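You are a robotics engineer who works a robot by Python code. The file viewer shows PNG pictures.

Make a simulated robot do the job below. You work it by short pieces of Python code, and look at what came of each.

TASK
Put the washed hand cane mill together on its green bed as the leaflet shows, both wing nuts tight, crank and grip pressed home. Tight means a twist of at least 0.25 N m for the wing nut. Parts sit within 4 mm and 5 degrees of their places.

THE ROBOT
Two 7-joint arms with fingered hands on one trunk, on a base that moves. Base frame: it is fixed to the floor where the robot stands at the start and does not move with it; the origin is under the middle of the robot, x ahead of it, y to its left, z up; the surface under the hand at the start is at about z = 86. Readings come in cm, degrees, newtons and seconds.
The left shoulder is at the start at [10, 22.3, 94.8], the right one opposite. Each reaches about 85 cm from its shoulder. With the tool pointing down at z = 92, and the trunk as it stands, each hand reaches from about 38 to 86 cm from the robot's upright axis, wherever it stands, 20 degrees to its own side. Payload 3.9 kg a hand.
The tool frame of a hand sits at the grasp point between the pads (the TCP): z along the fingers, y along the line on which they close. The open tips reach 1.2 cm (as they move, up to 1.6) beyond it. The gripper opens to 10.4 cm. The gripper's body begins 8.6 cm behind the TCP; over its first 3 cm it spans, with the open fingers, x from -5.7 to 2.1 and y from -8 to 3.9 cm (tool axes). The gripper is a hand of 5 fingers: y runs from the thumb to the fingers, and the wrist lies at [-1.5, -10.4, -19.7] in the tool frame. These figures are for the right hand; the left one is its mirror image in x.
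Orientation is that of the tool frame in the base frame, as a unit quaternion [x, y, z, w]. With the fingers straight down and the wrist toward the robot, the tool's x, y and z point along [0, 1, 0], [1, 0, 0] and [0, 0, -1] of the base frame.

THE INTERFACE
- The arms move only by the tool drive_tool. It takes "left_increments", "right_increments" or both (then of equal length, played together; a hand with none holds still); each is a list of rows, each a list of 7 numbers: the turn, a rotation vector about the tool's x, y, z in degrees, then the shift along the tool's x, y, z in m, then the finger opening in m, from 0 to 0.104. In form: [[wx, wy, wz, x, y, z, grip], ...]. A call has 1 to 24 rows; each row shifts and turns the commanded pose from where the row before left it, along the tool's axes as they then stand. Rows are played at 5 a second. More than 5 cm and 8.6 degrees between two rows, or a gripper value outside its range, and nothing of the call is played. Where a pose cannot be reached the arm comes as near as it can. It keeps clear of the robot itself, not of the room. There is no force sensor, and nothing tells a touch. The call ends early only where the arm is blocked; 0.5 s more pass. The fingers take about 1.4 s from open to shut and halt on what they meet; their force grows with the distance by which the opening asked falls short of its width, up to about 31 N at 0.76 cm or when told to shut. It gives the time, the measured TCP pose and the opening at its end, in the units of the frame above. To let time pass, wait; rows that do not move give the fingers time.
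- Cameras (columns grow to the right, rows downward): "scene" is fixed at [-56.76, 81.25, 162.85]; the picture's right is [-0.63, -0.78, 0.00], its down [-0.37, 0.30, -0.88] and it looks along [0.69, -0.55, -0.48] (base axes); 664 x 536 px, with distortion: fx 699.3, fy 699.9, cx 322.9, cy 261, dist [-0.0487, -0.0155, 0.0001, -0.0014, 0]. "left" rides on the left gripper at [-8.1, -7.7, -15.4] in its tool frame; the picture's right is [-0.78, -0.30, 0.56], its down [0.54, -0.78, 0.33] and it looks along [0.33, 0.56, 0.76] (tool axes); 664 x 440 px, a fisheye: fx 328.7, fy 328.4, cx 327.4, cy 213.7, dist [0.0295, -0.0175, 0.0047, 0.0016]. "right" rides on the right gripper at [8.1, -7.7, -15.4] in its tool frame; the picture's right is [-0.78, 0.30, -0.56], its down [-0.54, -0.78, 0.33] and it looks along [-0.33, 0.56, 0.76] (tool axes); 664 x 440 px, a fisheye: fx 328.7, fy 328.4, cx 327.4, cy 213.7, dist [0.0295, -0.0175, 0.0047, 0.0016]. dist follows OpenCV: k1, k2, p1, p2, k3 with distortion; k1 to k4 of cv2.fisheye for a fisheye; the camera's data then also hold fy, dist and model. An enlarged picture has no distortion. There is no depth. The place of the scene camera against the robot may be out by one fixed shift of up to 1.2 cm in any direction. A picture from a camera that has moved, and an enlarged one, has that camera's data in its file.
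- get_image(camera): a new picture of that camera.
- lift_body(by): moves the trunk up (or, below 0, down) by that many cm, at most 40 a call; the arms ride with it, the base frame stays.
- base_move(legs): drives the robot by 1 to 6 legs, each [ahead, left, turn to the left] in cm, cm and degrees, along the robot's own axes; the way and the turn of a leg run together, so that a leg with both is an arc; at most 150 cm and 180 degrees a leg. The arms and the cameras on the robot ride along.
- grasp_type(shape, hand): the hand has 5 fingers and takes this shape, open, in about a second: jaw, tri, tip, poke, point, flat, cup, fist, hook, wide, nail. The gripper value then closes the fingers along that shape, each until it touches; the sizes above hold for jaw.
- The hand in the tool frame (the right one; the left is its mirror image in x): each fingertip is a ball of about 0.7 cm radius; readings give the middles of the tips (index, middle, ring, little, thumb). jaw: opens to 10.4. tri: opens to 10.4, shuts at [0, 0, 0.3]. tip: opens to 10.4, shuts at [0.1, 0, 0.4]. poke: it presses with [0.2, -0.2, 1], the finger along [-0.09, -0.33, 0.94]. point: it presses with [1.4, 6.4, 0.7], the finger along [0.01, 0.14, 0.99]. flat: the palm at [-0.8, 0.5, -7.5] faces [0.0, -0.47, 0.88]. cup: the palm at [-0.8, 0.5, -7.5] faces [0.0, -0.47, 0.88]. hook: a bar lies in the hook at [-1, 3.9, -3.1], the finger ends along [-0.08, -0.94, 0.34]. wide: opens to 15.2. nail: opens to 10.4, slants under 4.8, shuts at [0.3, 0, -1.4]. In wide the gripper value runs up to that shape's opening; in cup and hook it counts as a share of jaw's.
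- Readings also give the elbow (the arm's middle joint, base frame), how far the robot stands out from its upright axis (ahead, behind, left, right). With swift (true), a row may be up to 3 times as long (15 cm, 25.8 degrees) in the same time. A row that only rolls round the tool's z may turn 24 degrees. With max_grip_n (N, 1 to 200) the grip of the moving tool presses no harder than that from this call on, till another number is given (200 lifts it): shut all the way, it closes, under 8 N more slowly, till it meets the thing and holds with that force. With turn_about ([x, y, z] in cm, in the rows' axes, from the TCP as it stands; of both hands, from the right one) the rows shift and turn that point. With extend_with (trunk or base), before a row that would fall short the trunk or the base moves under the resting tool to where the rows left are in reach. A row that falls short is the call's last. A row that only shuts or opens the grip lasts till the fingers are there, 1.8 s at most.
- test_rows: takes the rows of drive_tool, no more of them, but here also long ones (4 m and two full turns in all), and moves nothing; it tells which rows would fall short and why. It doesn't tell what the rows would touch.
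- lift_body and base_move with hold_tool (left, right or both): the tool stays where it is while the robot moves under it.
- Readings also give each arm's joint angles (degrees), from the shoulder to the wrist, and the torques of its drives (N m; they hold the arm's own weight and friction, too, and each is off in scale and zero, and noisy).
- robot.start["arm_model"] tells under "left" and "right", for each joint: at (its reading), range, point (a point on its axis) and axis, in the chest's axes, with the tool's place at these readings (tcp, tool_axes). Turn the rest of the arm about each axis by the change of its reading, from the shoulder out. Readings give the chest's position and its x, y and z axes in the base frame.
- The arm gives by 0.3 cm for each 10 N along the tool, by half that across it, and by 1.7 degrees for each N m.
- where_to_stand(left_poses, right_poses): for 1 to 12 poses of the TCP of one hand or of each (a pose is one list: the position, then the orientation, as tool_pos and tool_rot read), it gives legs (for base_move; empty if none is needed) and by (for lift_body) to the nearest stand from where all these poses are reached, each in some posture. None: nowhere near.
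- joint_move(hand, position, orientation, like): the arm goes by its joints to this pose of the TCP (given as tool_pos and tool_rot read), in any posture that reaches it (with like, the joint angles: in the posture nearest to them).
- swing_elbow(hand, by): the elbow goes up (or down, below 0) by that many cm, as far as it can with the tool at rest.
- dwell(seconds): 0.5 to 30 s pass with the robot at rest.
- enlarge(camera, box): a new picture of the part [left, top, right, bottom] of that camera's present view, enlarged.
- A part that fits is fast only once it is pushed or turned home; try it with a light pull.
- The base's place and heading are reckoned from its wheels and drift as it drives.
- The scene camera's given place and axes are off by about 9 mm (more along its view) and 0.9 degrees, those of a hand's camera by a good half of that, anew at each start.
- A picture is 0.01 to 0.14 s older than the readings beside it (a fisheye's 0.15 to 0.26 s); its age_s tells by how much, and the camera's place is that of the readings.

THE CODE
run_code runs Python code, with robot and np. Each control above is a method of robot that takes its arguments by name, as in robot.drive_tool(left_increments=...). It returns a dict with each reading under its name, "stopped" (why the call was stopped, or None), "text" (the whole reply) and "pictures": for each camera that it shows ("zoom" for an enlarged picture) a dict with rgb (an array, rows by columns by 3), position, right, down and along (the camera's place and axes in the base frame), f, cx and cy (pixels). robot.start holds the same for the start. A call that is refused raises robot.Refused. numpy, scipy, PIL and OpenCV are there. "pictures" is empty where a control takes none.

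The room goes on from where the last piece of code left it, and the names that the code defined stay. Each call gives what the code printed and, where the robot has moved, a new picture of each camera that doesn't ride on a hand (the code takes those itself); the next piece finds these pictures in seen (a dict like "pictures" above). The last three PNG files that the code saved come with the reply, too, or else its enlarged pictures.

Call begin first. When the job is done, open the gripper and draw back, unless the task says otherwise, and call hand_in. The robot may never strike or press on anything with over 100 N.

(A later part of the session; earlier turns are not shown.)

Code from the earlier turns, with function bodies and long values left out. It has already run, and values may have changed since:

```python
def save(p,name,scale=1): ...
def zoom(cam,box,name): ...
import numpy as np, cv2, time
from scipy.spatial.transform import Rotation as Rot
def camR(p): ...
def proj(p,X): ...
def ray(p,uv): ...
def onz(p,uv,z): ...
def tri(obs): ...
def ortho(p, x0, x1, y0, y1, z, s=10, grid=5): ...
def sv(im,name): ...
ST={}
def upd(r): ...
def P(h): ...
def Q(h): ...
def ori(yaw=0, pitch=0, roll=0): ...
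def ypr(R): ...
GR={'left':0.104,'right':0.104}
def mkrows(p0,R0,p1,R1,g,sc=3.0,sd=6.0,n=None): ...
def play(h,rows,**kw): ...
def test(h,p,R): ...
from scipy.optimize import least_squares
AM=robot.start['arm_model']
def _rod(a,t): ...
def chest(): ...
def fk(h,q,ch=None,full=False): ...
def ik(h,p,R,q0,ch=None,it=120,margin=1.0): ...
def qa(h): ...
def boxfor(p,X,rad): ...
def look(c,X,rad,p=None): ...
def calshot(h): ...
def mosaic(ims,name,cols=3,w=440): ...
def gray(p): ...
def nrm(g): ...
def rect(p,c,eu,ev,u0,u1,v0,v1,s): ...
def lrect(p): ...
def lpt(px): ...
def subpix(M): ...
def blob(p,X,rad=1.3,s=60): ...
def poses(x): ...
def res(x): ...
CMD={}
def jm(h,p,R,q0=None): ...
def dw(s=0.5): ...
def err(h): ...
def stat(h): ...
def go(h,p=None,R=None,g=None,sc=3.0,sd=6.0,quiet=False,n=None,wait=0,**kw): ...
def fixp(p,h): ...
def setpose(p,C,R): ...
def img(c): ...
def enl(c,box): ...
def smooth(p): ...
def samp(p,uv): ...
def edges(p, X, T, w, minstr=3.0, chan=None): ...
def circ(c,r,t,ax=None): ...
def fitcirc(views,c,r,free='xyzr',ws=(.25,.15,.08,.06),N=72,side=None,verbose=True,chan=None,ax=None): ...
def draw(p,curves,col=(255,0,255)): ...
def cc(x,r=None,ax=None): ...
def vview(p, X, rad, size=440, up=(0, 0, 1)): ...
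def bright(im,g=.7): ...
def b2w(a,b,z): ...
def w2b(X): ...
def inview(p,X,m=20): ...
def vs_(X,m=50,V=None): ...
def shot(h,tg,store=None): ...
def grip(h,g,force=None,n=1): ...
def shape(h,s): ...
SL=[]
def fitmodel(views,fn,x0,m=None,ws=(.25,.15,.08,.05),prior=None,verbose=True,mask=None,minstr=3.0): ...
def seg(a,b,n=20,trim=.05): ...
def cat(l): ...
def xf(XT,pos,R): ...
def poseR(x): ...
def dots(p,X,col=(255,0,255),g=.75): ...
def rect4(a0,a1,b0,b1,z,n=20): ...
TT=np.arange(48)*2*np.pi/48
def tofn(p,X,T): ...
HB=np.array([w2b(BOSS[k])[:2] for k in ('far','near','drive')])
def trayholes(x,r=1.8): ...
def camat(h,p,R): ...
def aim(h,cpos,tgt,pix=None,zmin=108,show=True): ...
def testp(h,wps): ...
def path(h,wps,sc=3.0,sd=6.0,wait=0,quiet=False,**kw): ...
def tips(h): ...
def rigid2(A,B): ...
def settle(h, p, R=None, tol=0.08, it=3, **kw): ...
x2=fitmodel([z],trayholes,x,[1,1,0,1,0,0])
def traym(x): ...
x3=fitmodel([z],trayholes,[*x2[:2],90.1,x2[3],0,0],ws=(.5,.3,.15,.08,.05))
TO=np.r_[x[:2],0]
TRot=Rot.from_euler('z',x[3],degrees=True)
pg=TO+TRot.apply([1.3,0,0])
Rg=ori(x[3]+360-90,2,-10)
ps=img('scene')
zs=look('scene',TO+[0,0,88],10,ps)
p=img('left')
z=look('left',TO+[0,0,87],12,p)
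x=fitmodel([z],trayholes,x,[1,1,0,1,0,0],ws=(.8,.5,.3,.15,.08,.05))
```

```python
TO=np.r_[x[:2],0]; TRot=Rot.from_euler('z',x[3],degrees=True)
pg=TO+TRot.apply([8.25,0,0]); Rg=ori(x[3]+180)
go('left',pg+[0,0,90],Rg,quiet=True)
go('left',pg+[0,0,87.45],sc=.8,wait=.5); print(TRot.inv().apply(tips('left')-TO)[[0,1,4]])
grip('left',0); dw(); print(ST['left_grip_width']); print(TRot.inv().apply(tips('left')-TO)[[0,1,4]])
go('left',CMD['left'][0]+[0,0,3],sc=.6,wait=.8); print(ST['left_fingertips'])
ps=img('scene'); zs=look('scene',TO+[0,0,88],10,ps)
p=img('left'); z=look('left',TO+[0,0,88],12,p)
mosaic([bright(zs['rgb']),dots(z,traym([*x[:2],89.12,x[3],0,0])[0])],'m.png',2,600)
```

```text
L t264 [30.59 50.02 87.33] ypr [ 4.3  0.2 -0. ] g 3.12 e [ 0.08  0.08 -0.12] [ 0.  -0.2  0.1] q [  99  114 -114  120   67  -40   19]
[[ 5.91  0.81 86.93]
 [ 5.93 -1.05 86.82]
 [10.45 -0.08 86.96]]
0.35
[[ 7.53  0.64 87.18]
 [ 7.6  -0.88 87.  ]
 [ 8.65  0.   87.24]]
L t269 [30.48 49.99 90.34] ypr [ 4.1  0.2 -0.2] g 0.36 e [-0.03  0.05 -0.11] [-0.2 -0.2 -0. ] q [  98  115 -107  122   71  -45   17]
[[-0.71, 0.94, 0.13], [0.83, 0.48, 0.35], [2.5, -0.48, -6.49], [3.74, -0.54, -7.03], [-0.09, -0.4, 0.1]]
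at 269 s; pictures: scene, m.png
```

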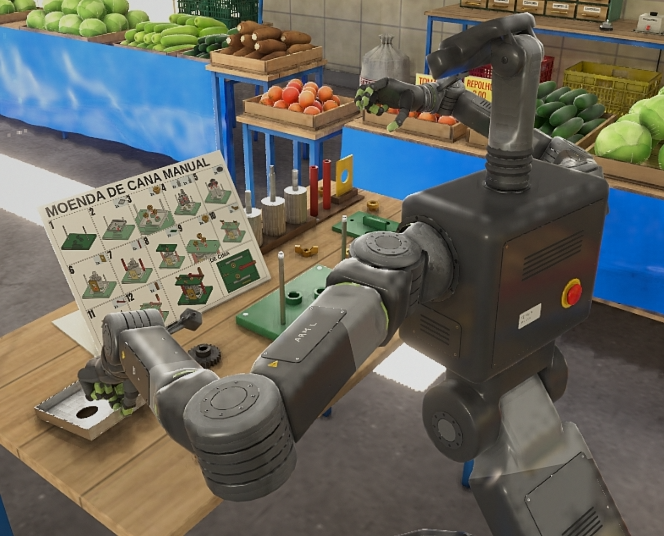

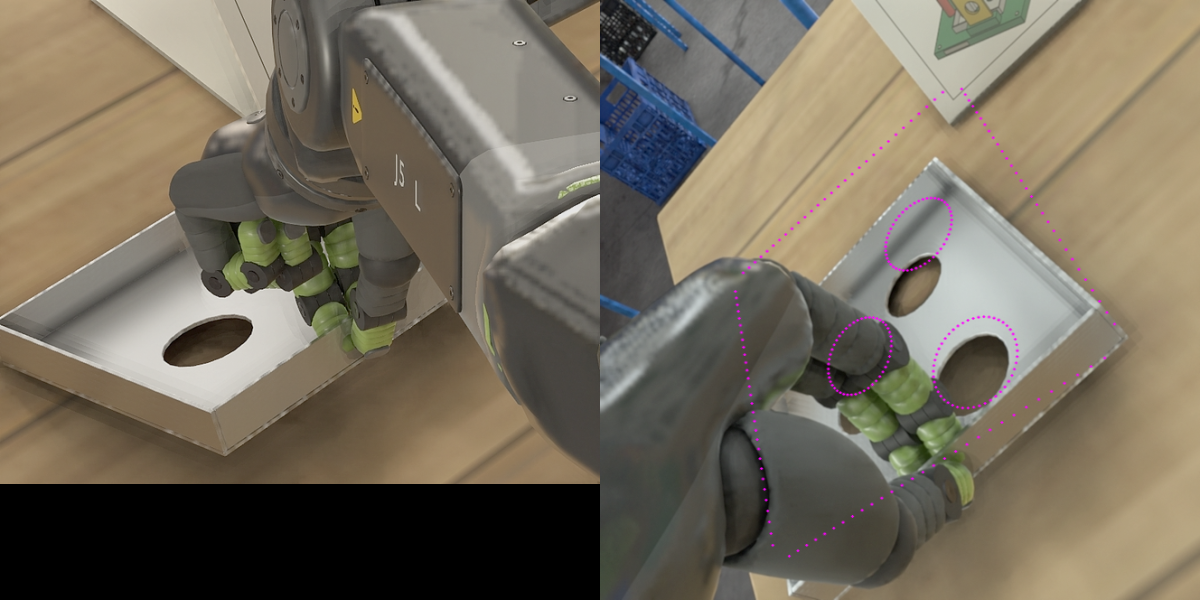

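```python
def pnp(p,Xm,uv,x0):
    f=lambda x:(proj(p,poseR(x).apply(Xm)+x[:3])-uv).ravel()
    s=least_squares(f,x0); print('pnp',np.round(s.x,2),'res',np.round(abs(s.fun).max(),1)); return s.x
k=664/600
xt=pnp(z,np.array([[-6.66,7.2,1.9],[8.34,7.2,1.9],[4.54,2.2,0],[-2.85,2.2,0],[8.34,7.2,-.12]]),np.array([[334,158],[499,305],[375,372],[315,286],[527,337]])*k,[*x[:2],88,184,-10,0])
xt=fitmodel([z],traym,xt)
for i in range(2):
    go('left',CMD['left'][0]+[0,0,1.0],ori(4.2,12*(i+1)),sc=.6,sd=3,wait=.8); print(ST['left_fingertips'])
    p=img('left'); z=look('left',TO+[0,0,88],12,p)
ps=img('scene'); zs=look('scene',TO+[0,0,88],10,ps)
mosaic([bright(zs['rgb']),dots(z,traym(xt)[0])],'m.png',2,600)
```

```text
pnp [ 38.6   52.07  86.76 195.86 -10.06   0.83] res 0.9
fit [38.301, 51.954, 87.17, 195.604, -11.07, -0.061] inl 0.30 med 0.010
L t271 [30.37 49.92 91.29] ypr [ 4.3 11.9 -0.1] g 0.29 e [-0.14 -0.02 -0.16] [-0.1  0.1  0.1] q [ 101  123 -112  126   65  -34   16]
[[-0.92, 0.92, 0.17], [0.89, 0.53, 0.35], [2.5, -0.48, -6.49], [3.74, -0.54, -7.03], [-0.09, -0.4, 0.1]]
L t274 [30.37 50.   92.42] ypr [ 4.2 23.7 -0.1] g 0.32 e [-0.14  0.06 -0.03] [-0.1  0.3  0. ] q [ 104  130 -117  127   60  -20   14]
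[[-0.76, 0.83, 0.13], [0.88, 0.35, 0.4], [2.5, -0.48, -6.49], [3.74, -0.54, -7.03], [-0.09, -0.4, 0.1]]
at 274 s; pictures: scene, m.png
```

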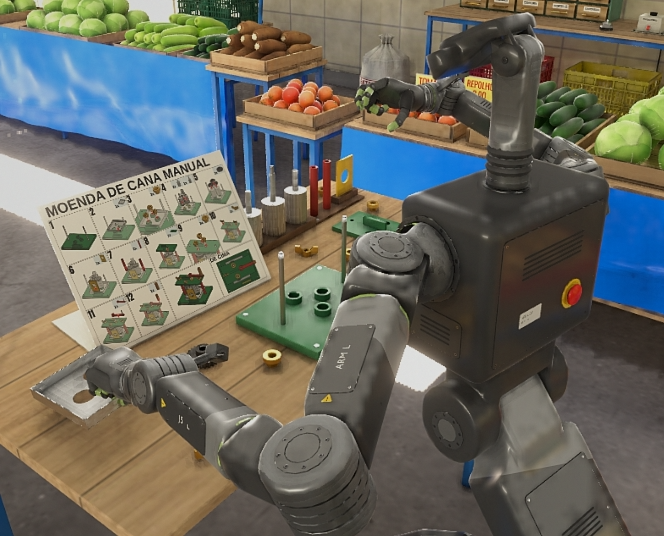

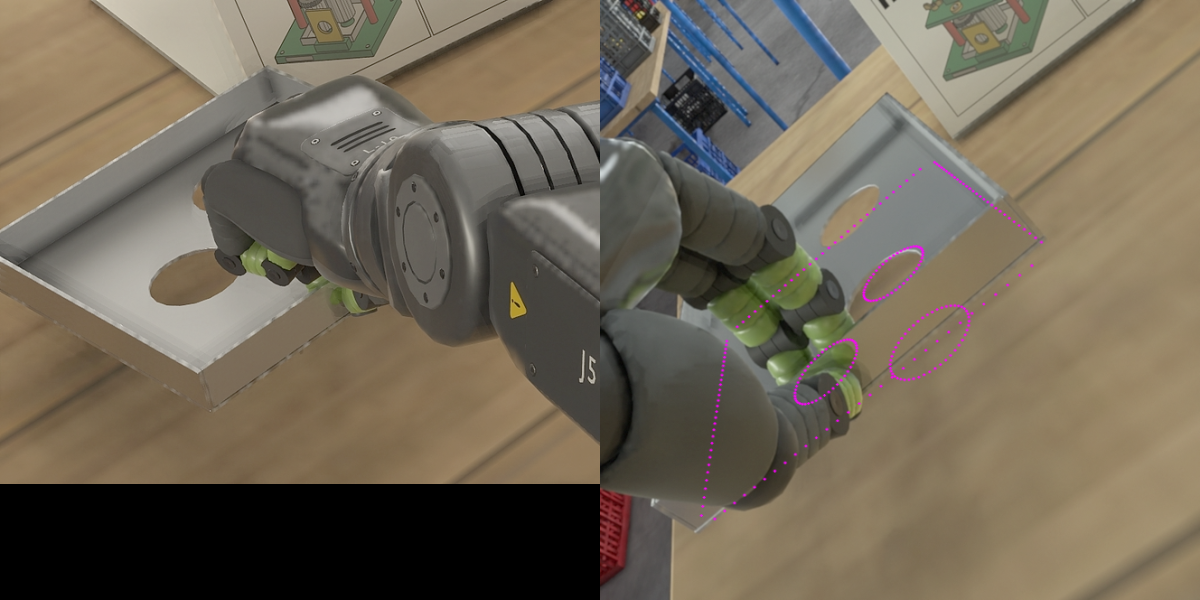

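```python
xt=pnp(z,np.array([[-6.66,7.2,1.9],[8.34,7.2,1.9],[8.34,7.2,-.12],[8.34,-7.2,-.12],[-2.85,2.2,0]]),np.array([[285,94],[413,205],[443,243],[98,533],[251,217]])*k,[*x[:2],91,195,0,0])
xt=fitmodel([z],traym,xt,ws=(.15,.08,.05))
def inhand(h,x): return Q(h).inv().apply(x[:3]-P(h)),Q(h).inv()*poseR(x)
def fromhand(h,ih,p=None,R=None):
    if p is None: p,R=P(h),Q(h)
    return np.r_[p+R.apply(ih[0]),(R*ih[1]).as_euler('ZYX',degrees=True)]
IH=inhand('left',xt); print(IH[0])
dw(3); p=img('left'); z=look('left',TO+[0,0,91],12,p); xt2=fitmodel([z],traym,xt,ws=(.3,.15,.08,.05))
sv(dots(z,traym(xt2)[0]),'m.png'); print(ST['left_elbow'])
```

```text
pnp [ 38.72  51.92  90.32 193.94  -3.9    1.86] res 5.4
fit [39.23, 52.025, 90.115, 193.932, -3.809, 2.558] inl 0.38 med 0.013
[1.37 7.3  5.72]
fit [39.181, 51.933, 90.224, 192.484, -3.066, 0.742] inl 0.09 med 0.023
[-16.88, 48.31, 112.01]
at 277 s; pictures: scene, m.png
```

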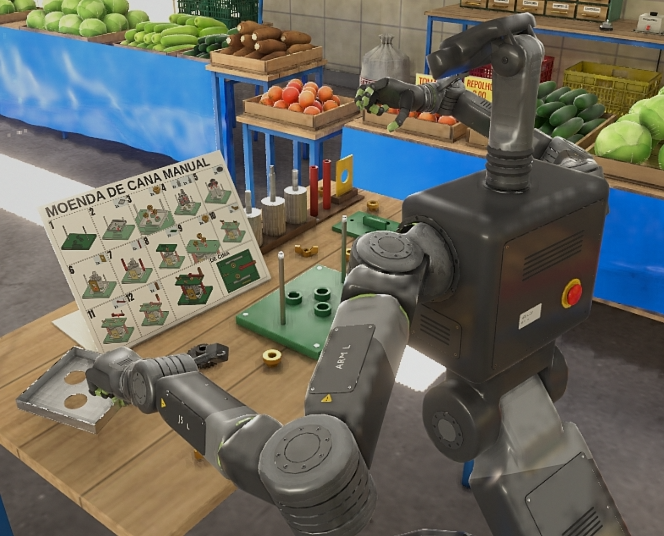

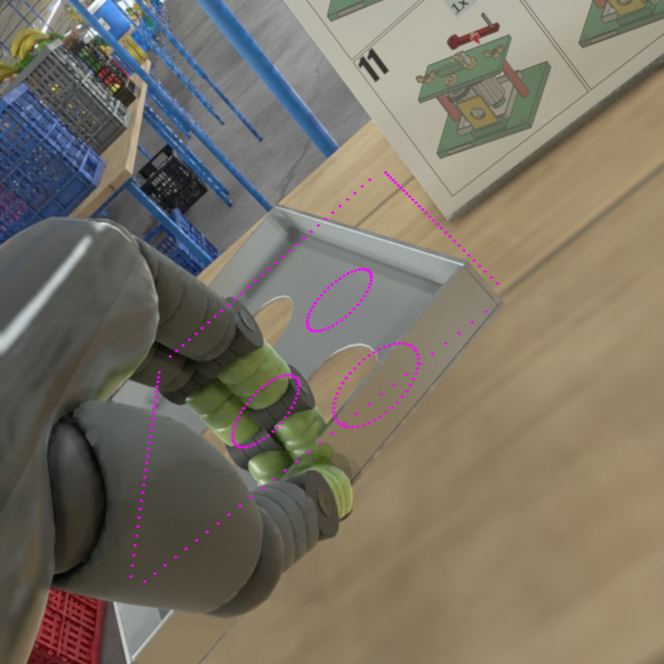

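```python
print(ST['left_fingertips'])
go('left',[30.5,48.5,90.0],ori(0,10),sc=1,sd=5,quiet=True)
go('left',[30.5,48.0,87.6],ori(-5,0),sc=.7,sd=4,wait=.5); print(ST['left_fingertips'])
grip('left',.025); dw()
go('left',CMD['left'][0]+[0,0,7],sc=1.5,wait=.6)
p=img('left'); z=look('left',[36,50,87],13,p)
mosaic([bright(p['rgb']),bright(ortho(z,24,50,38,66,86.12,s=22,grid=2))],'m.png',2,600)
```

```text
[[-0.45, 0.91, 0.09], [0.87, 0.19, 0.18], [2.5, -0.48, -6.49], [3.74, -0.54, -7.03], [-0.06, -0.51, 0.11]]
L t280 [30.46 48.03 87.46] ypr [-5.  -0.1 -0.1] g 0.34 e [-0.04  0.03 -0.14] [-0.1  0.1 -0. ] q [  97  113 -113  120   74  -38    7]
[[-0.78, 0.58, -0.11], [0.9, 0.34, 0.28], [2.5, -0.48, -6.49], [3.74, -0.54, -7.03], [0.01, -0.57, 0.22]]
L t284 [30.5  47.93 94.41] ypr [-4.9 -0.2 -0. ] g 2.53 e [ 0.   -0.07 -0.19] [0.  0.2 0.1] q [  99  115 -101  123   82  -52    5]
at 284 s; pictures: scene, m.png
```

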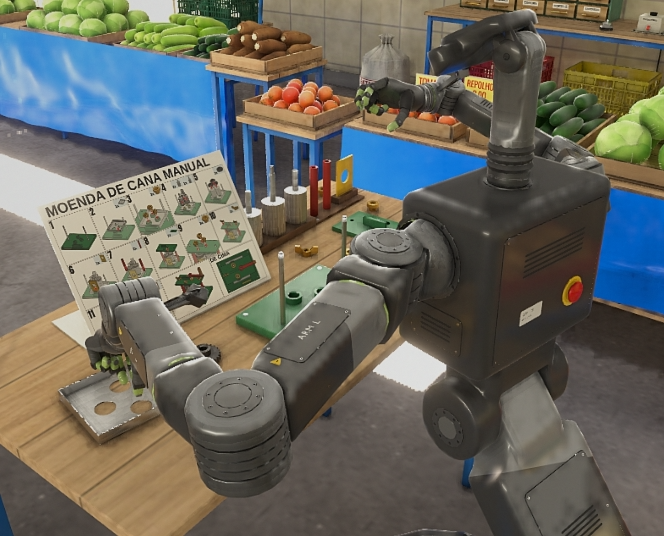

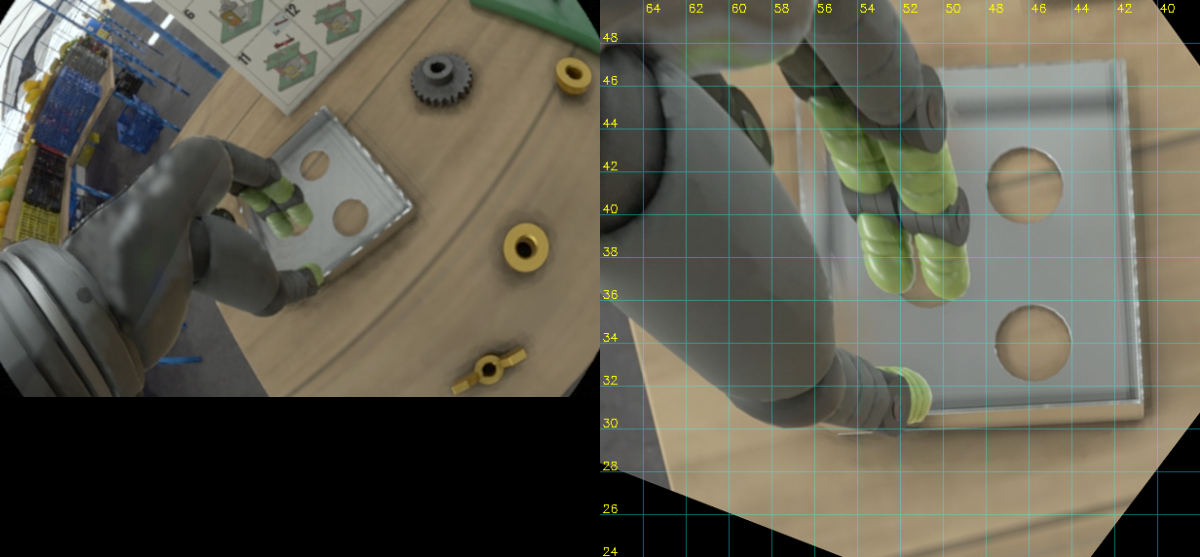

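```python
o,th=rigid2(HB,np.array([[34.0,45.8],[41.4,46.2],[37.45,50.7]]))
x=fitmodel([z],traym,[*o,86.12,th%360,0,0],[1,1,0,1,0,0],ws=(.3,.15,.08,.05))
shape('left','tip'); grip('left',.025)
TO=np.r_[x[:2],0]; TRot=Rot.from_euler('z',x[3],degrees=True)
pg=TO+TRot.apply([8.25,0,0]); Rg=ori(x[3]-180,10)
go('left',pg+[0,0,90],Rg,quiet=True)
go('left',pg+[0,0,87.5],sc=.8,wait=.5); print(TRot.inv().apply(tips('left')-TO)[[0,4]])
grip('left',0,force=22); dw(); print(ST['left_grip_width']); print(TRot.inv().apply(tips('left')-TO)[[0,4]])
go('left',CMD['left'][0]+[0,0,3],ori(x[3]-180,28),sc=.6,sd=4,wait=.5)
ims=[]
for i in range(3):
    print(np.array(ST['left_fingertips'])[[0,4]].tolist())
    zs=look('scene',TO+[0,0,88],12); ims.append(bright(zs['rgb'])); dw(2)
mosaic(ims,'m.png',3,450)
```

```text
fit [38.382, 48.231, 86.12, 182.985, 0.0, 0.0] inl 0.43 med 0.014
L t290 [30.15 47.92 87.53] ypr [ 2.9  9.8 -0. ] g 2.31 e [0.01 0.12 0.03] [-0.   0.2 -0.1] q [ 102  120 -121  126   55  -30   24]
[[ 6.27 -0.13 87.47]
 [10.16 -0.2  86.82]]
0.01
[[ 7.6   0.24 87.03]
 [ 8.64 -0.03 87.13]]
L t294 [30.1  47.77 90.31] ypr [ 3.3 28.2  0. ] g 0.01 e [-0.04 -0.03 -0.19] [ 0.  -0.2  0.3] q [ 108  133 -127  128   45  -13   22]
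[[-0.32, -0.51, 0.12], [0.87, 0.02, 0.12]]
[[-0.32, -0.51, 0.12], [0.87, 0.02, 0.12]]
[[-0.32, -0.51, 0.12], [0.87, 0.02, 0.12]]
at 304 s; pictures: scene, m.png
```

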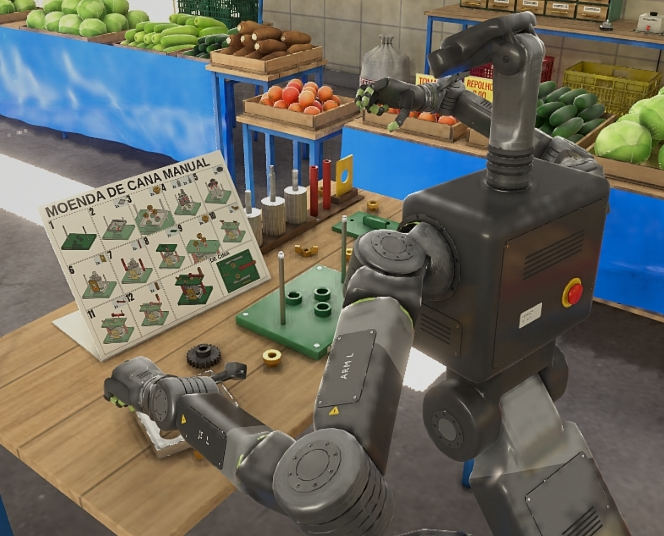

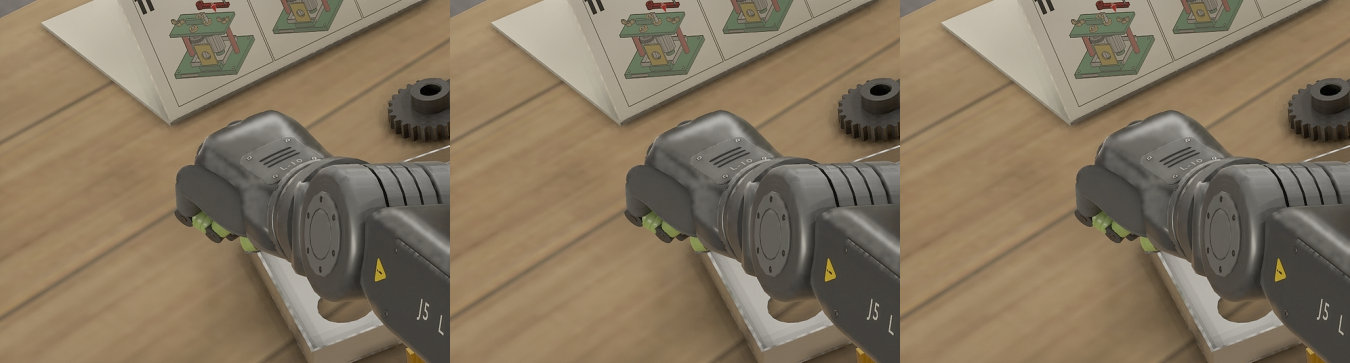

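```python
p=img('left'); zs=look('scene',[25,40,88],18)
mosaic([bright(p['rgb']),bright(zs['rgb'])],'m.png',2,664); print(ST['left_elbow'])
```

```text
[-17.44, 47.6, 110.17]
at 307 s; pictures: m.png
```

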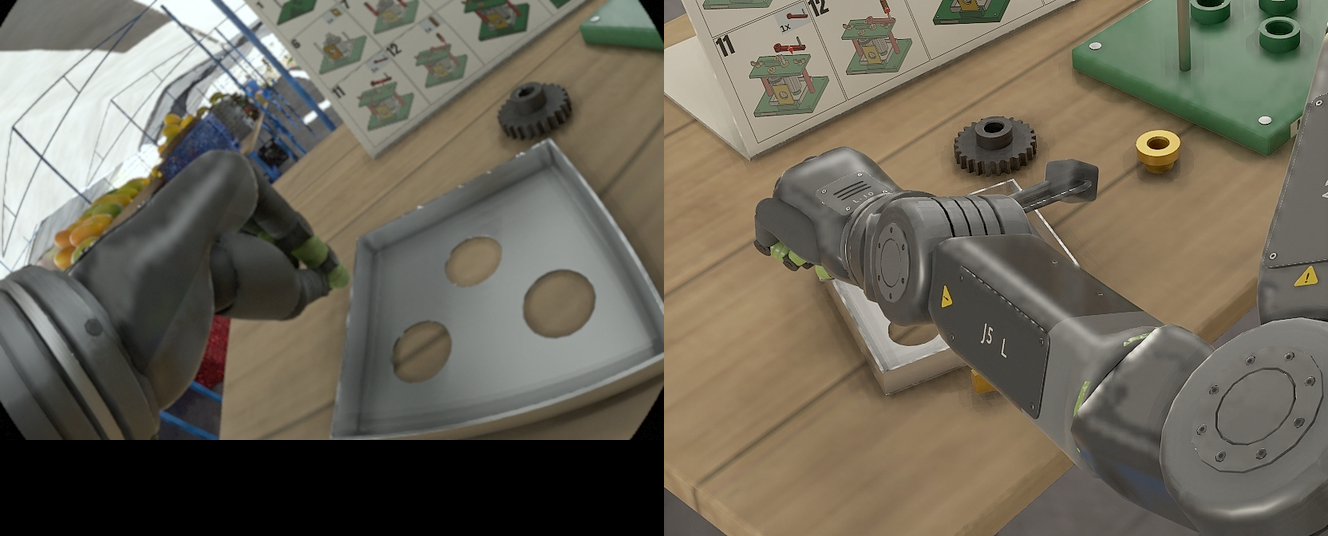

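```python
go('left',[30,50,100],ori(0,15),sc=2,quiet=True)
shape('left','tri'); grip('left',.04,force=200)
path('left',[([33,52,108],ori(-20))],wait=.6)
p=img('left'); z=look('left',[25,40,87],17,p); zs=look('scene',[25,40,88],18)
mosaic([bright(p['rgb']),bright(ortho(z,8,42,24,58,86.12,s=19,grid=2))],'m.png',2,650)
```

```text
L t316 [ 33.1   52.26 107.85] ypr [-19.8   0.3  -0. ] g 4.13 e [ 0.1   0.26 -0.15] [-0.1 -0.2  0.2] q [ 74 108 -59 103 113 -68 -24]
at 316 s; pictures: scene, m.png
```

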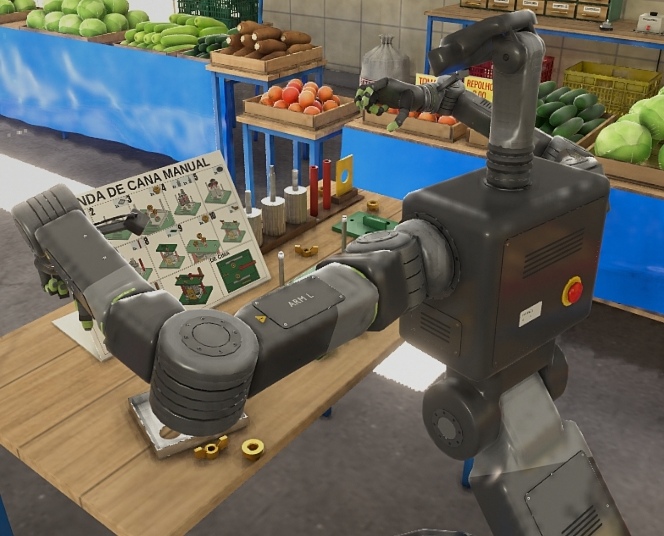

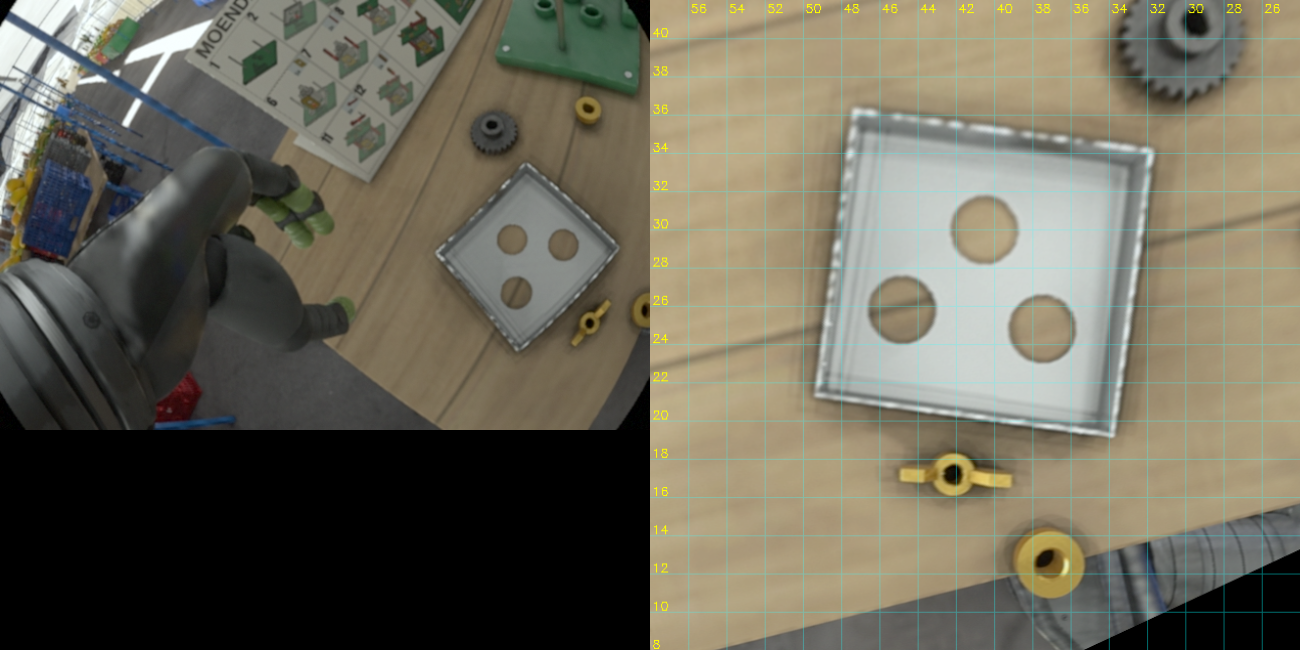

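```python
v=[d['z']['bL1'] for d in SL if 'bL1' in d['z']]
for pp in v: fitcirc([pp],[30.3,21.86,88.1],1.65,free='xyr',side=1.2)
pp=SL[1]['z']['bL1']; xb=fitcirc([pp],[30.3,21.86,88.1],1.65,free='xyr',side=1.2)
vv=vview(pp,[30.3,21.86,87.1],2.5,500); vv['rgb']=bright(vv['rgb'])
im1=draw(vv,[cc(xb),cc(np.r_[xb[:2],87.2,1.7])[10:38],cc(np.r_[xb[:2],86.0,1.05])[10:38]])
z=look('left',[13.3,37.3,87.5],4,p)
xb=fitcirc([z],[13.4,37.5,88.1],1.65,free='xy',side=1.2,ws=(.6,.3,.15,.08))
mosaic([im1,draw(z,[cc(xb)]),bright(look('scene',[13.3,37.3,87.5],4)['rgb'])],'m.png',3,500)
for yaw in (-60,-76,-100):
    print(yaw,ik('left',[xb[0],xb[1],88],ori(yaw),qa('left')), testp('left',[([25,45,102],ori(yaw)),([xb[0],xb[1],95],ori(yaw)),([xb[0],xb[1],88],ori(yaw))]))
```

```text
circle [30.33, 22.003, 88.1, 1.644] inl 0.43 med 0.002
circle [30.185, 21.968, 88.1, 1.645] inl 0.43 med 0.002
circle [30.314, 21.961, 88.1, 1.643] inl 0.44 med 0.002
circle [30.188, 21.92, 88.1, 1.648] inl 0.43 med 0.002
circle [30.185, 21.968, 88.1, 1.645] inl 0.43 med 0.002
circle [13.005, 37.59, 88.1, 1.65] inl 0.17 med 0.002
-60 (array([  71.65,  130.25, -105.07,  135.4 ,  120.46,  -43.85,  -81.3 ]), 1.6261641417138116e-14, 8.595071775041873, array([-16.68,  48.63, 123.63])) every row is in reach
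-76 (array([  72.2 ,  124.94, -102.44,  132.38,  121.74,  -53.63,  -91.07]), 5.002686757237767e-14, 11.624641751033323, array([-14.32,  50.35, 122.67])) every row is in reach
-100 (array([  65.97,  116.35,  -94.76,  129.54,  122.01,  -64.17, -104.7 ]), 1.8963354425736736e-14, 14.464892616831435, array([ -9.56,  52.62, 122.69])) every row is in reach
at 316 s; pictures: scene, m.png
```

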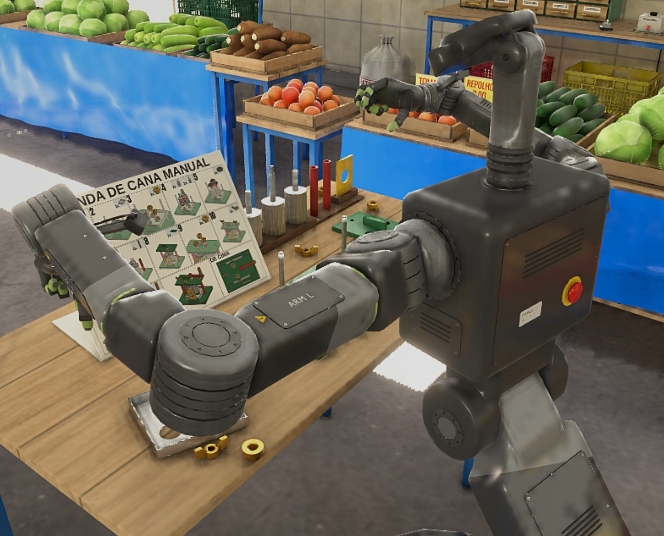

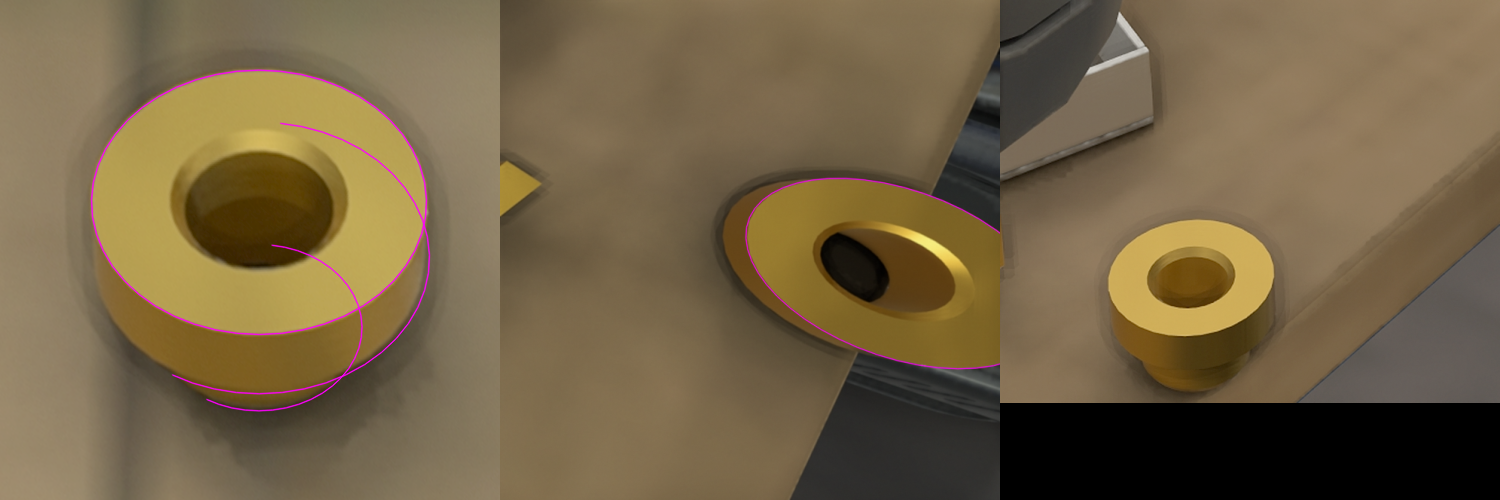

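```python
def bushm(x,top=True):
    return xf(cat([circ([0,0,0],1.645,TT),circ([0,0,0],.87,TT[::2])]),x[:3],poseR(x))
def findbush(h,X,ws=(.6,.3,.15,.08,.05),free='xy',p=None):
    z=look(h,X,4,p); xb=fitcirc([z],X,1.645,free=free,side=1.2,ws=ws); return xb[:3],z
grip('left',.05)
path('left',[([25,45,102],ori(-76)),([13.0,37.6,93],ori(-76))],wait=.6)
B,z=findbush('left',[13.0,37.6,88.1])
p=img('left')
mosaic([bright(p['rgb']),draw(z,[cc(np.r_[B,1.645])])],'m.png',2,500)
```

```text
L t322 [12.96 37.43 92.74] ypr [-76.    0.1  -0. ] g 4.9 e [-0.04 -0.17 -0.26] [-0.1 -0.   0. ] q [ 77 130 -95 135 125 -64 -86]
circle [12.956, 37.781, 88.1, 1.645] inl 0.43 med 0.001
at 322 s; pictures: scene, m.png
```

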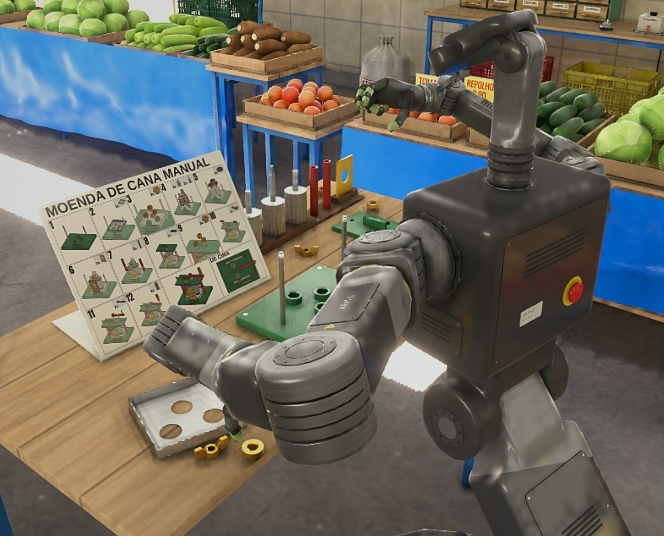

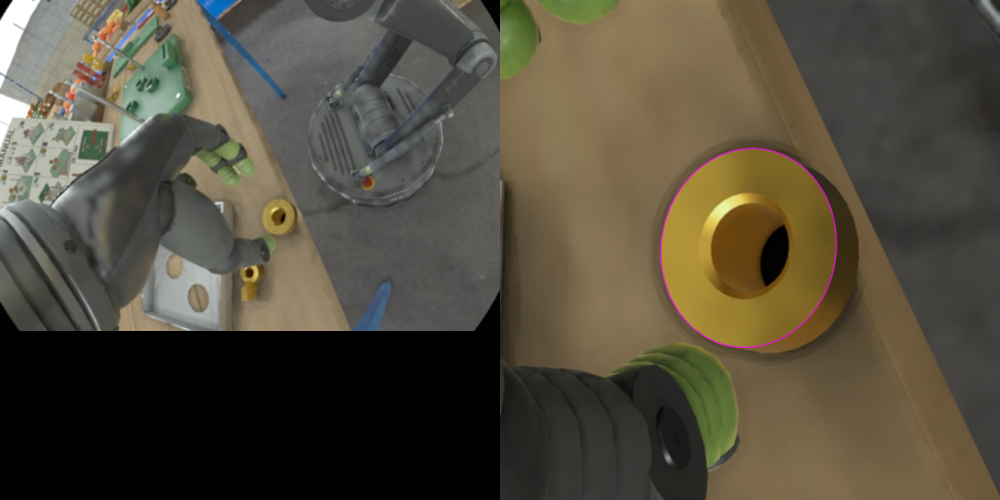

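```python
Rg=ori(-76); pg=np.r_[B[:2],0]-Rg.apply([0,.09,0])
go('left',pg+[0,0,90],Rg,wait=.5); settle('left',pg+[0,0,90],it=2)
go('left',CMD['left'][0]+[0,0,-2.0],sc=1,wait=.5)
B,z=findbush('left',B); print(Q('left').inv().apply(B-P('left')))
```

```text
L t324 [12.87 37.87 89.9 ] ypr [-76.1   0.1  -0. ] g 4.9 e [-0.06  0.   -0.1 ] [-0.1 -0.  -0.1] q [  77  128 -101  133  122  -59  -89]
L t326 [13.1  37.97 88.05] ypr [-76.    0.1  -0. ] g 4.9 e [ 0.11  0.1  -0.04] [-0.1 -0.   0. ] q [  78  126 -105  132  120  -57  -90]
circle [12.942, 37.694, 88.1, 1.645] inl 0.43 med 0.001
[-0.22  0.23 -0.05]
at 326 s; pictures: scene, 733_zoom.png
```

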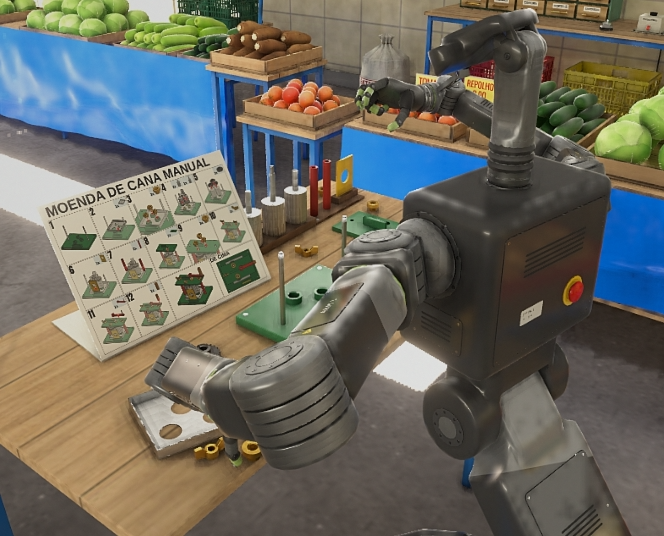

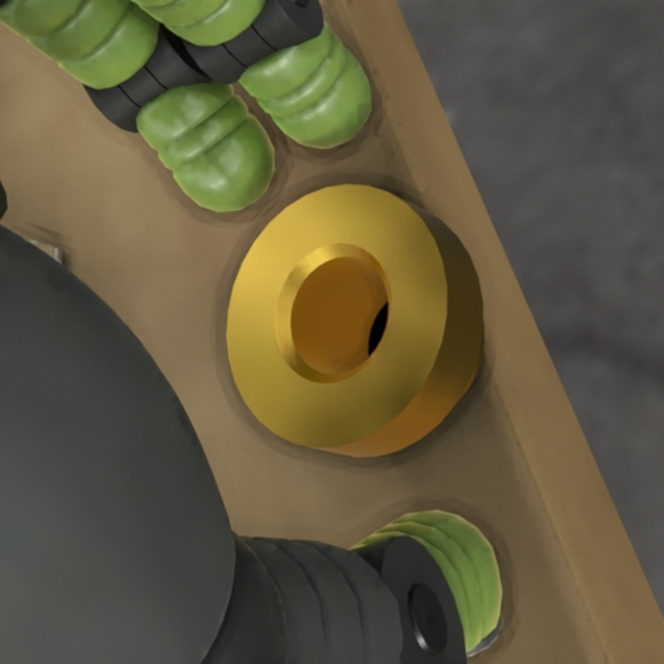

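```python
go('left',CMD['left'][0]+Rg.apply([-.28,.12,0]),wait=.5)
grip('left',.036); grip('left',.028); dw(); print(ST['left_grip_width'],np.array(ST['left_fingertips'])[[0,1,4]].tolist())
go('left',CMD['left'][0]+[.3,0,1.5],sc=.6,wait=.5); print(ST['left_grip_width'],np.array(ST['left_fingertips'])[[0,1,4]].tolist())
z=look('left',P('left'),4)
xb=fitmodel([z],bushm,[*(P('left')+[0,0,.1]),0,0,0],[1,1,1,0,1,1],ws=(.4,.2,.1,.05)); print(inhand('left',xb)[0])
sv(dots(z,bushm(xb)[0]),'m.png')
```

```text
L t327 [12.78 37.77 88.11] ypr [-76.    0.1  -0. ] g 4.9 e [0.03 0.09 0.02] [-0.1 -0.   0. ] q [  78  126 -105  132  120  -57  -90]
2.7 [[-0.9, 1.96, 0.35], [0.88, 2.1, 0.41], [-0.02, -2.17, 0.34]]
L t332 [12.83 37.7  89.64] ypr [-76.    0.1  -0. ] g 2.59 e [-0.22  0.02  0.05] [-0.1 -0.   0. ] q [  77  128 -102  133  121  -59  -89]
2.59 [[-0.9, 1.96, 0.35], [0.85, 2.18, 0.41], [0.05, -2.16, 0.32]]
fit [10.927, 38.736, 92.814, 0.0, 4.115, 10.028] inl 0.24 med 0.006
[-1.6  -1.46 -3.18]
at 333 s; pictures: scene, m.png
```

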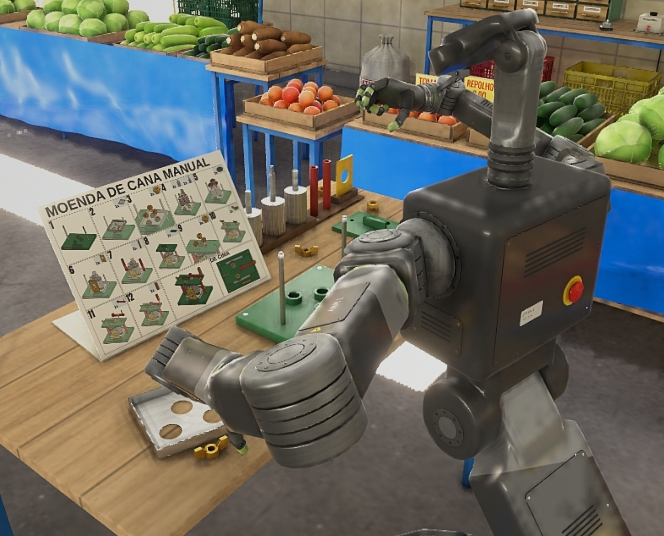

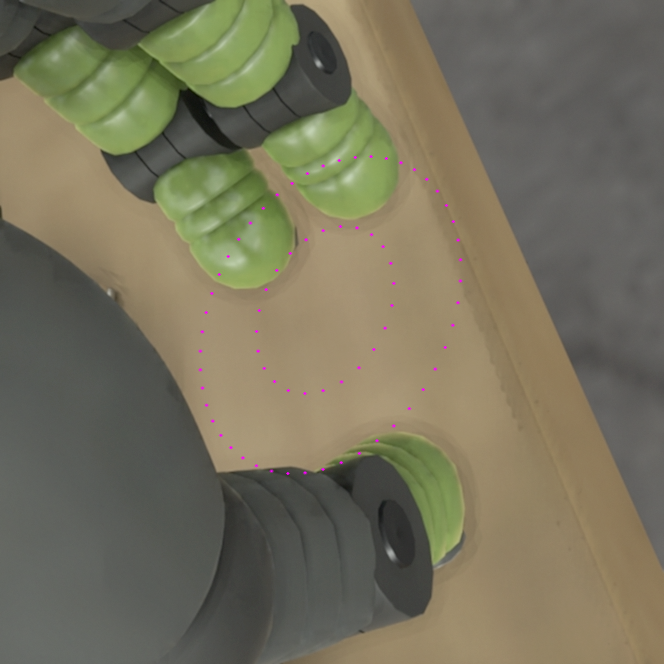

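```python
p=img('left'); ps=img('scene')
z=enl('left',[380,0,664,440])
mosaic([bright(p['rgb']),bright(z['rgb']),bright(enl('scene',[150,380,450,536])['rgb'])],'m.png',3,600)
```

```text
at 334 s; pictures: m.png
```

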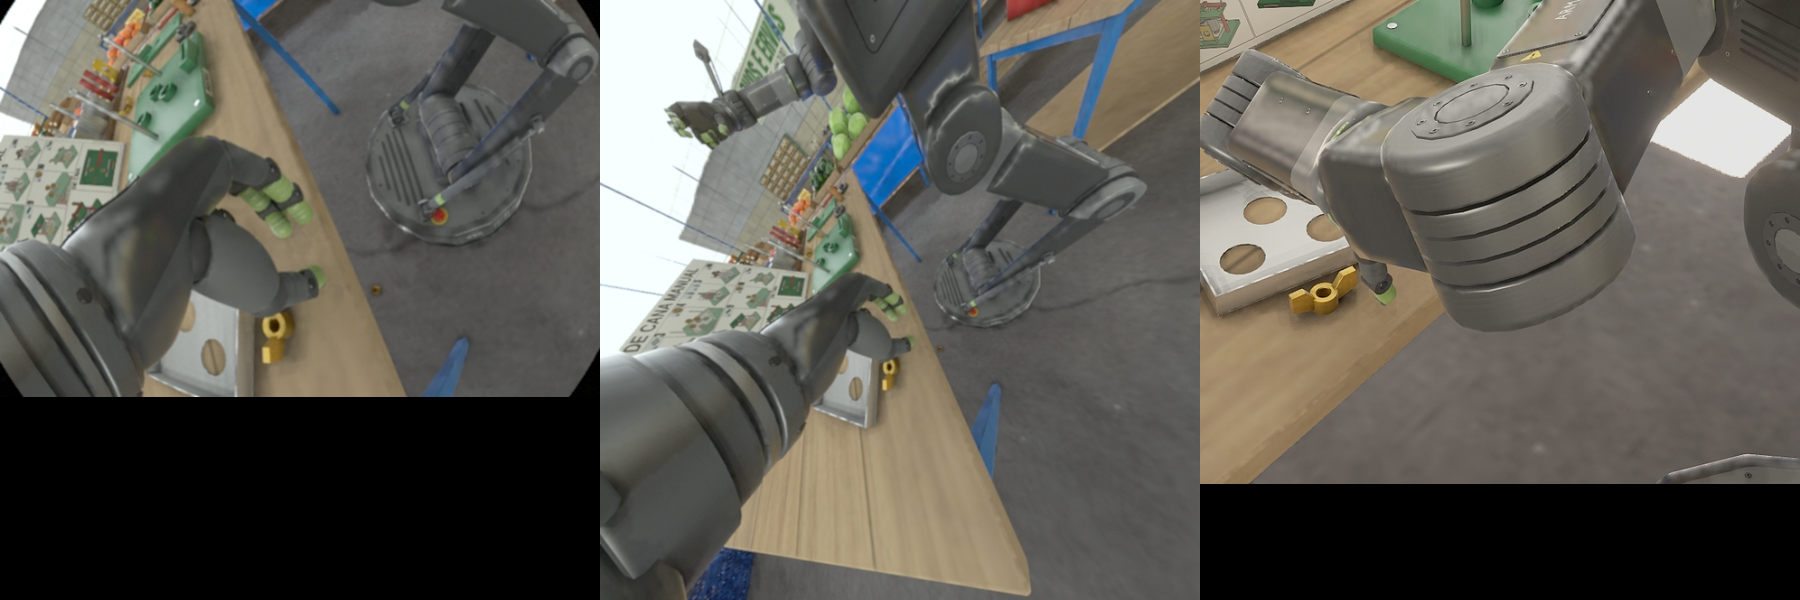

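```python
F0=onz(p,np.array([376,290])*664/600,1.5); print(F0)
z1=look('left',F0,8,p)
go('left',[10,42,100],ori(-76),wait=.6)
p2=img('left'); z2=look('left',F0,8,p2)
mosaic([bright(draw(z1,[[F0]]),.55),bright(draw(z2,[[F0]]),.55),bright(p2['rgb'])],'m.png',3,500)
for pitch in (0,-15,-28):
  for zz in (2,4,8):
    R_=ori(0,pitch)
    r=robot.where_to_stand(left_poses=[[*map(float,[F0[0],F0[1],zz]),*map(float,R_.as_quat())]]); print(pitch,zz,r['text'][:300])
```

```text
[37.8  30.96  1.5 ]
L t336 [ 9.72 41.66 99.81] ypr [-76.    0.1  -0. ] g 2.58 e [-0.28 -0.34 -0.19] [-0.1 -0.   0. ] q [ 78 139 -82 129 135 -81 -92]
0 2 legs: None
by: None
0 4 legs: None
by: None
0 8 legs: None
by: None
-15 2 legs: None
by: None
-15 4 legs: None
by: None
-15 8 legs: None
by: None
-28 2 legs: None
by: None
-28 4 legs: None
by: None
-28 8 legs: None
by: None
at 336 s; pictures: scene, m.png
```

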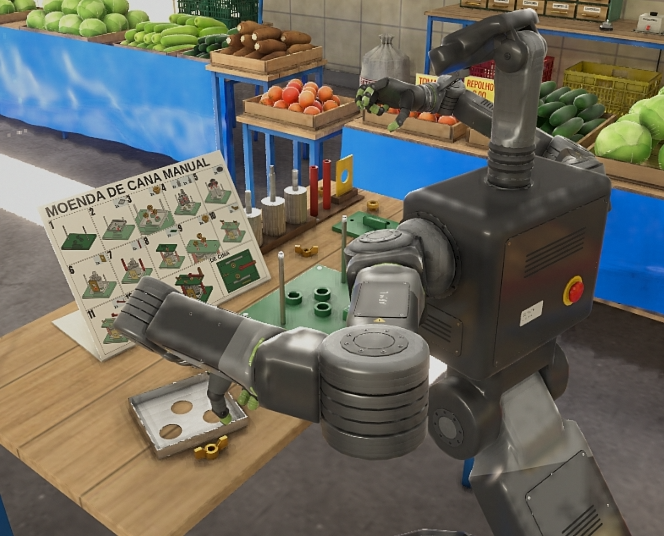

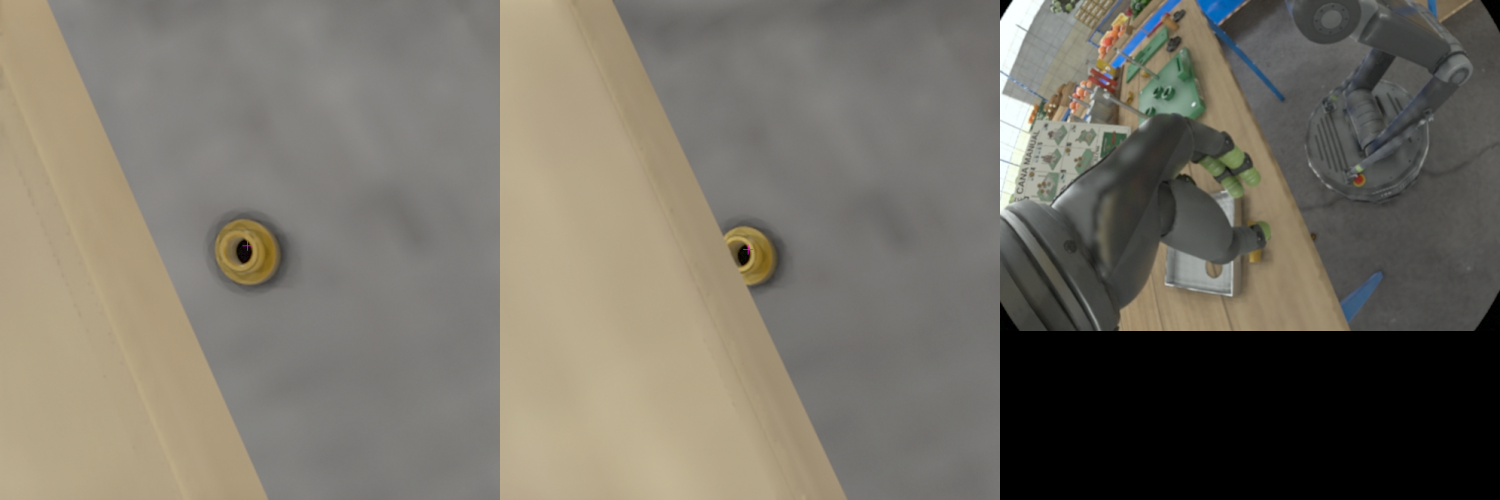

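```python
for h in ('left','right'):
    m=AM[h]; pt=np.array(m['point']); print(h,[round(float(np.linalg.norm(pt[i]-pt[j])),2) for i,j in ((1,3),(3,5))],np.linalg.norm(np.array(m['tcp'])-pt[5]))
# longest reach from the shoulder
from scipy.optimize import minimize
rg=np.array(AM['left']['range'])
f=lambda q:-np.linalg.norm(fk('left',q,(np.zeros(3),np.eye(3)))[0]-np.array(AM['left']['point'][1]))
s=minimize(f,[0,10,0,10,0,0,0],bounds=rg); print(s.x,-s.fun)
for zz in (40,30,20,15,12,10,6,3):
    out=[]
    for yaw in (0,-90,90,180):
      for pitch in (-28,):
        R_=ori(yaw,pitch)
        r=robot.where_to_stand(left_poses=[[20.,40.,float(zz),*map(float,R_.as_quat())]]); out.append((r['legs'],r['by']))
    print(zz,out)
```

```text
left [32.82, 30.3] 22.365001676726965
right [32.83, 30.3] 22.36766639593858
[ -0.04   9.81  -0.05   7.29  -8.8    6.12 -19.72] 85.49356859670529
40 [([], -10.0), ([], -10.0), ([], -10.0), ([], -10.0)]
30 [([], -20.0), ([], -20.0), ([], -20.0), ([], -20.0)]
20 [([[0.0, 7.5, 0.0]], -20.0), ([[0.0, 7.5, 0.0]], -20.0), ([[0.0, 7.5, 0.0]], -20.0), ([[0.0, 7.5, 0.0]], -20.0)]
15 [([[0.0, 7.5, 0.0]], -20.0), ([[0.0, 7.5, 0.0]], -20.0), ([[0.0, 7.5, 0.0]], -20.0), ([[0.0, 7.5, 0.0]], -20.0)]
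12 [(None, None), (None, None), (None, None), (None, None)]
10 [(None, None), (None, None), (None, None), (None, None)]
6 [(None, None), (None, None), (None, None), (None, None)]
3 [(None, None), (None, None), (None, None), (None, None)]
at 336 s; pictures: scene
```

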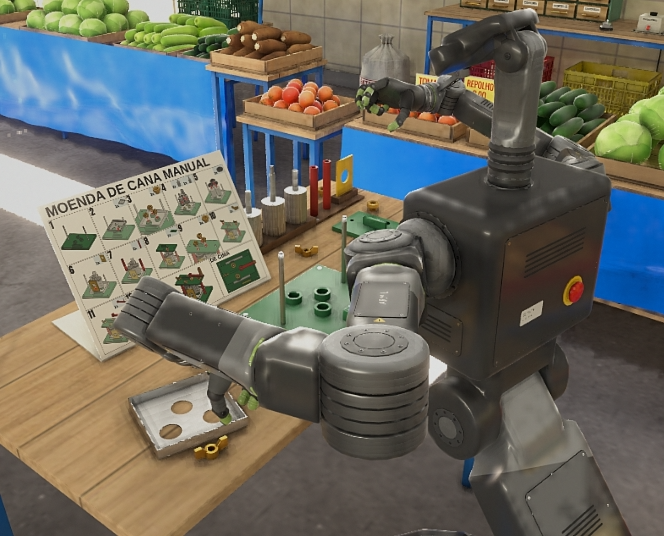

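```python
FV=[img('left')]
for p_,R_ in [([5,50,104],ori(-110)),([0,55,104],ori(-110,-25))]:
    s=testp('left',[(p_,R_)])
    if 'every row' not in s: print(s); continue
    go('left',p_,R_,wait=.6); FV.append(img('left'))
path('right',[([45,-30,118],ori(30)),([15,-50,106],ori(70))],wait=.6); FV.append(img('right'))
s=testp('right',[([5,-52,106],ori(105,-15))]); print(s)
if 'every row' in s: go('right',[5,-52,106],ori(105,-15),wait=.6); FV.append(img('right'))
mosaic([bright(p['rgb']) for p in FV[1:]],'m.png',2,664)
mosaic([bright(ortho(p,-150,100,-130,130,0,s=2.5,grid=20)) for p in (FV[2],FV[-1])],'m2.png',2,650)
```

```text
L t338 [  4.81  50.14 104.02] ypr [-110.    -0.1   -0. ] g 2.58 e [-0.19  0.14  0.02] [ 0.1 -0.  -0. ] q [  72  134  -73  112  133 -110 -126]
L t340 [ -0.07  55.12 104.01] ypr [-110.2  -24.7   -0.2] g 2.58 e [-0.07  0.12  0.01] [-0.2  0.3 -0.1] q [  90  146  -72  121  110 -112 -131]
R t348 [ 14.98 -49.92 106.05] ypr [70.2 -0.2 -0.3] g 5.9 e [-0.02  0.08  0.05] [-0.3 -0.2  0.2] q [ 94 124 -76 108 131 -99 -77]
every row is in reach
R t350 [  4.86 -52.01 106.22] ypr [105.1 -14.8   0.2] g 5.9 e [-0.14 -0.01  0.22] [0.1 0.3 0. ] q [  77  138  -67  117  125 -107 -119]
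at 350 s; pictures: scene, m.png, m2.png
```

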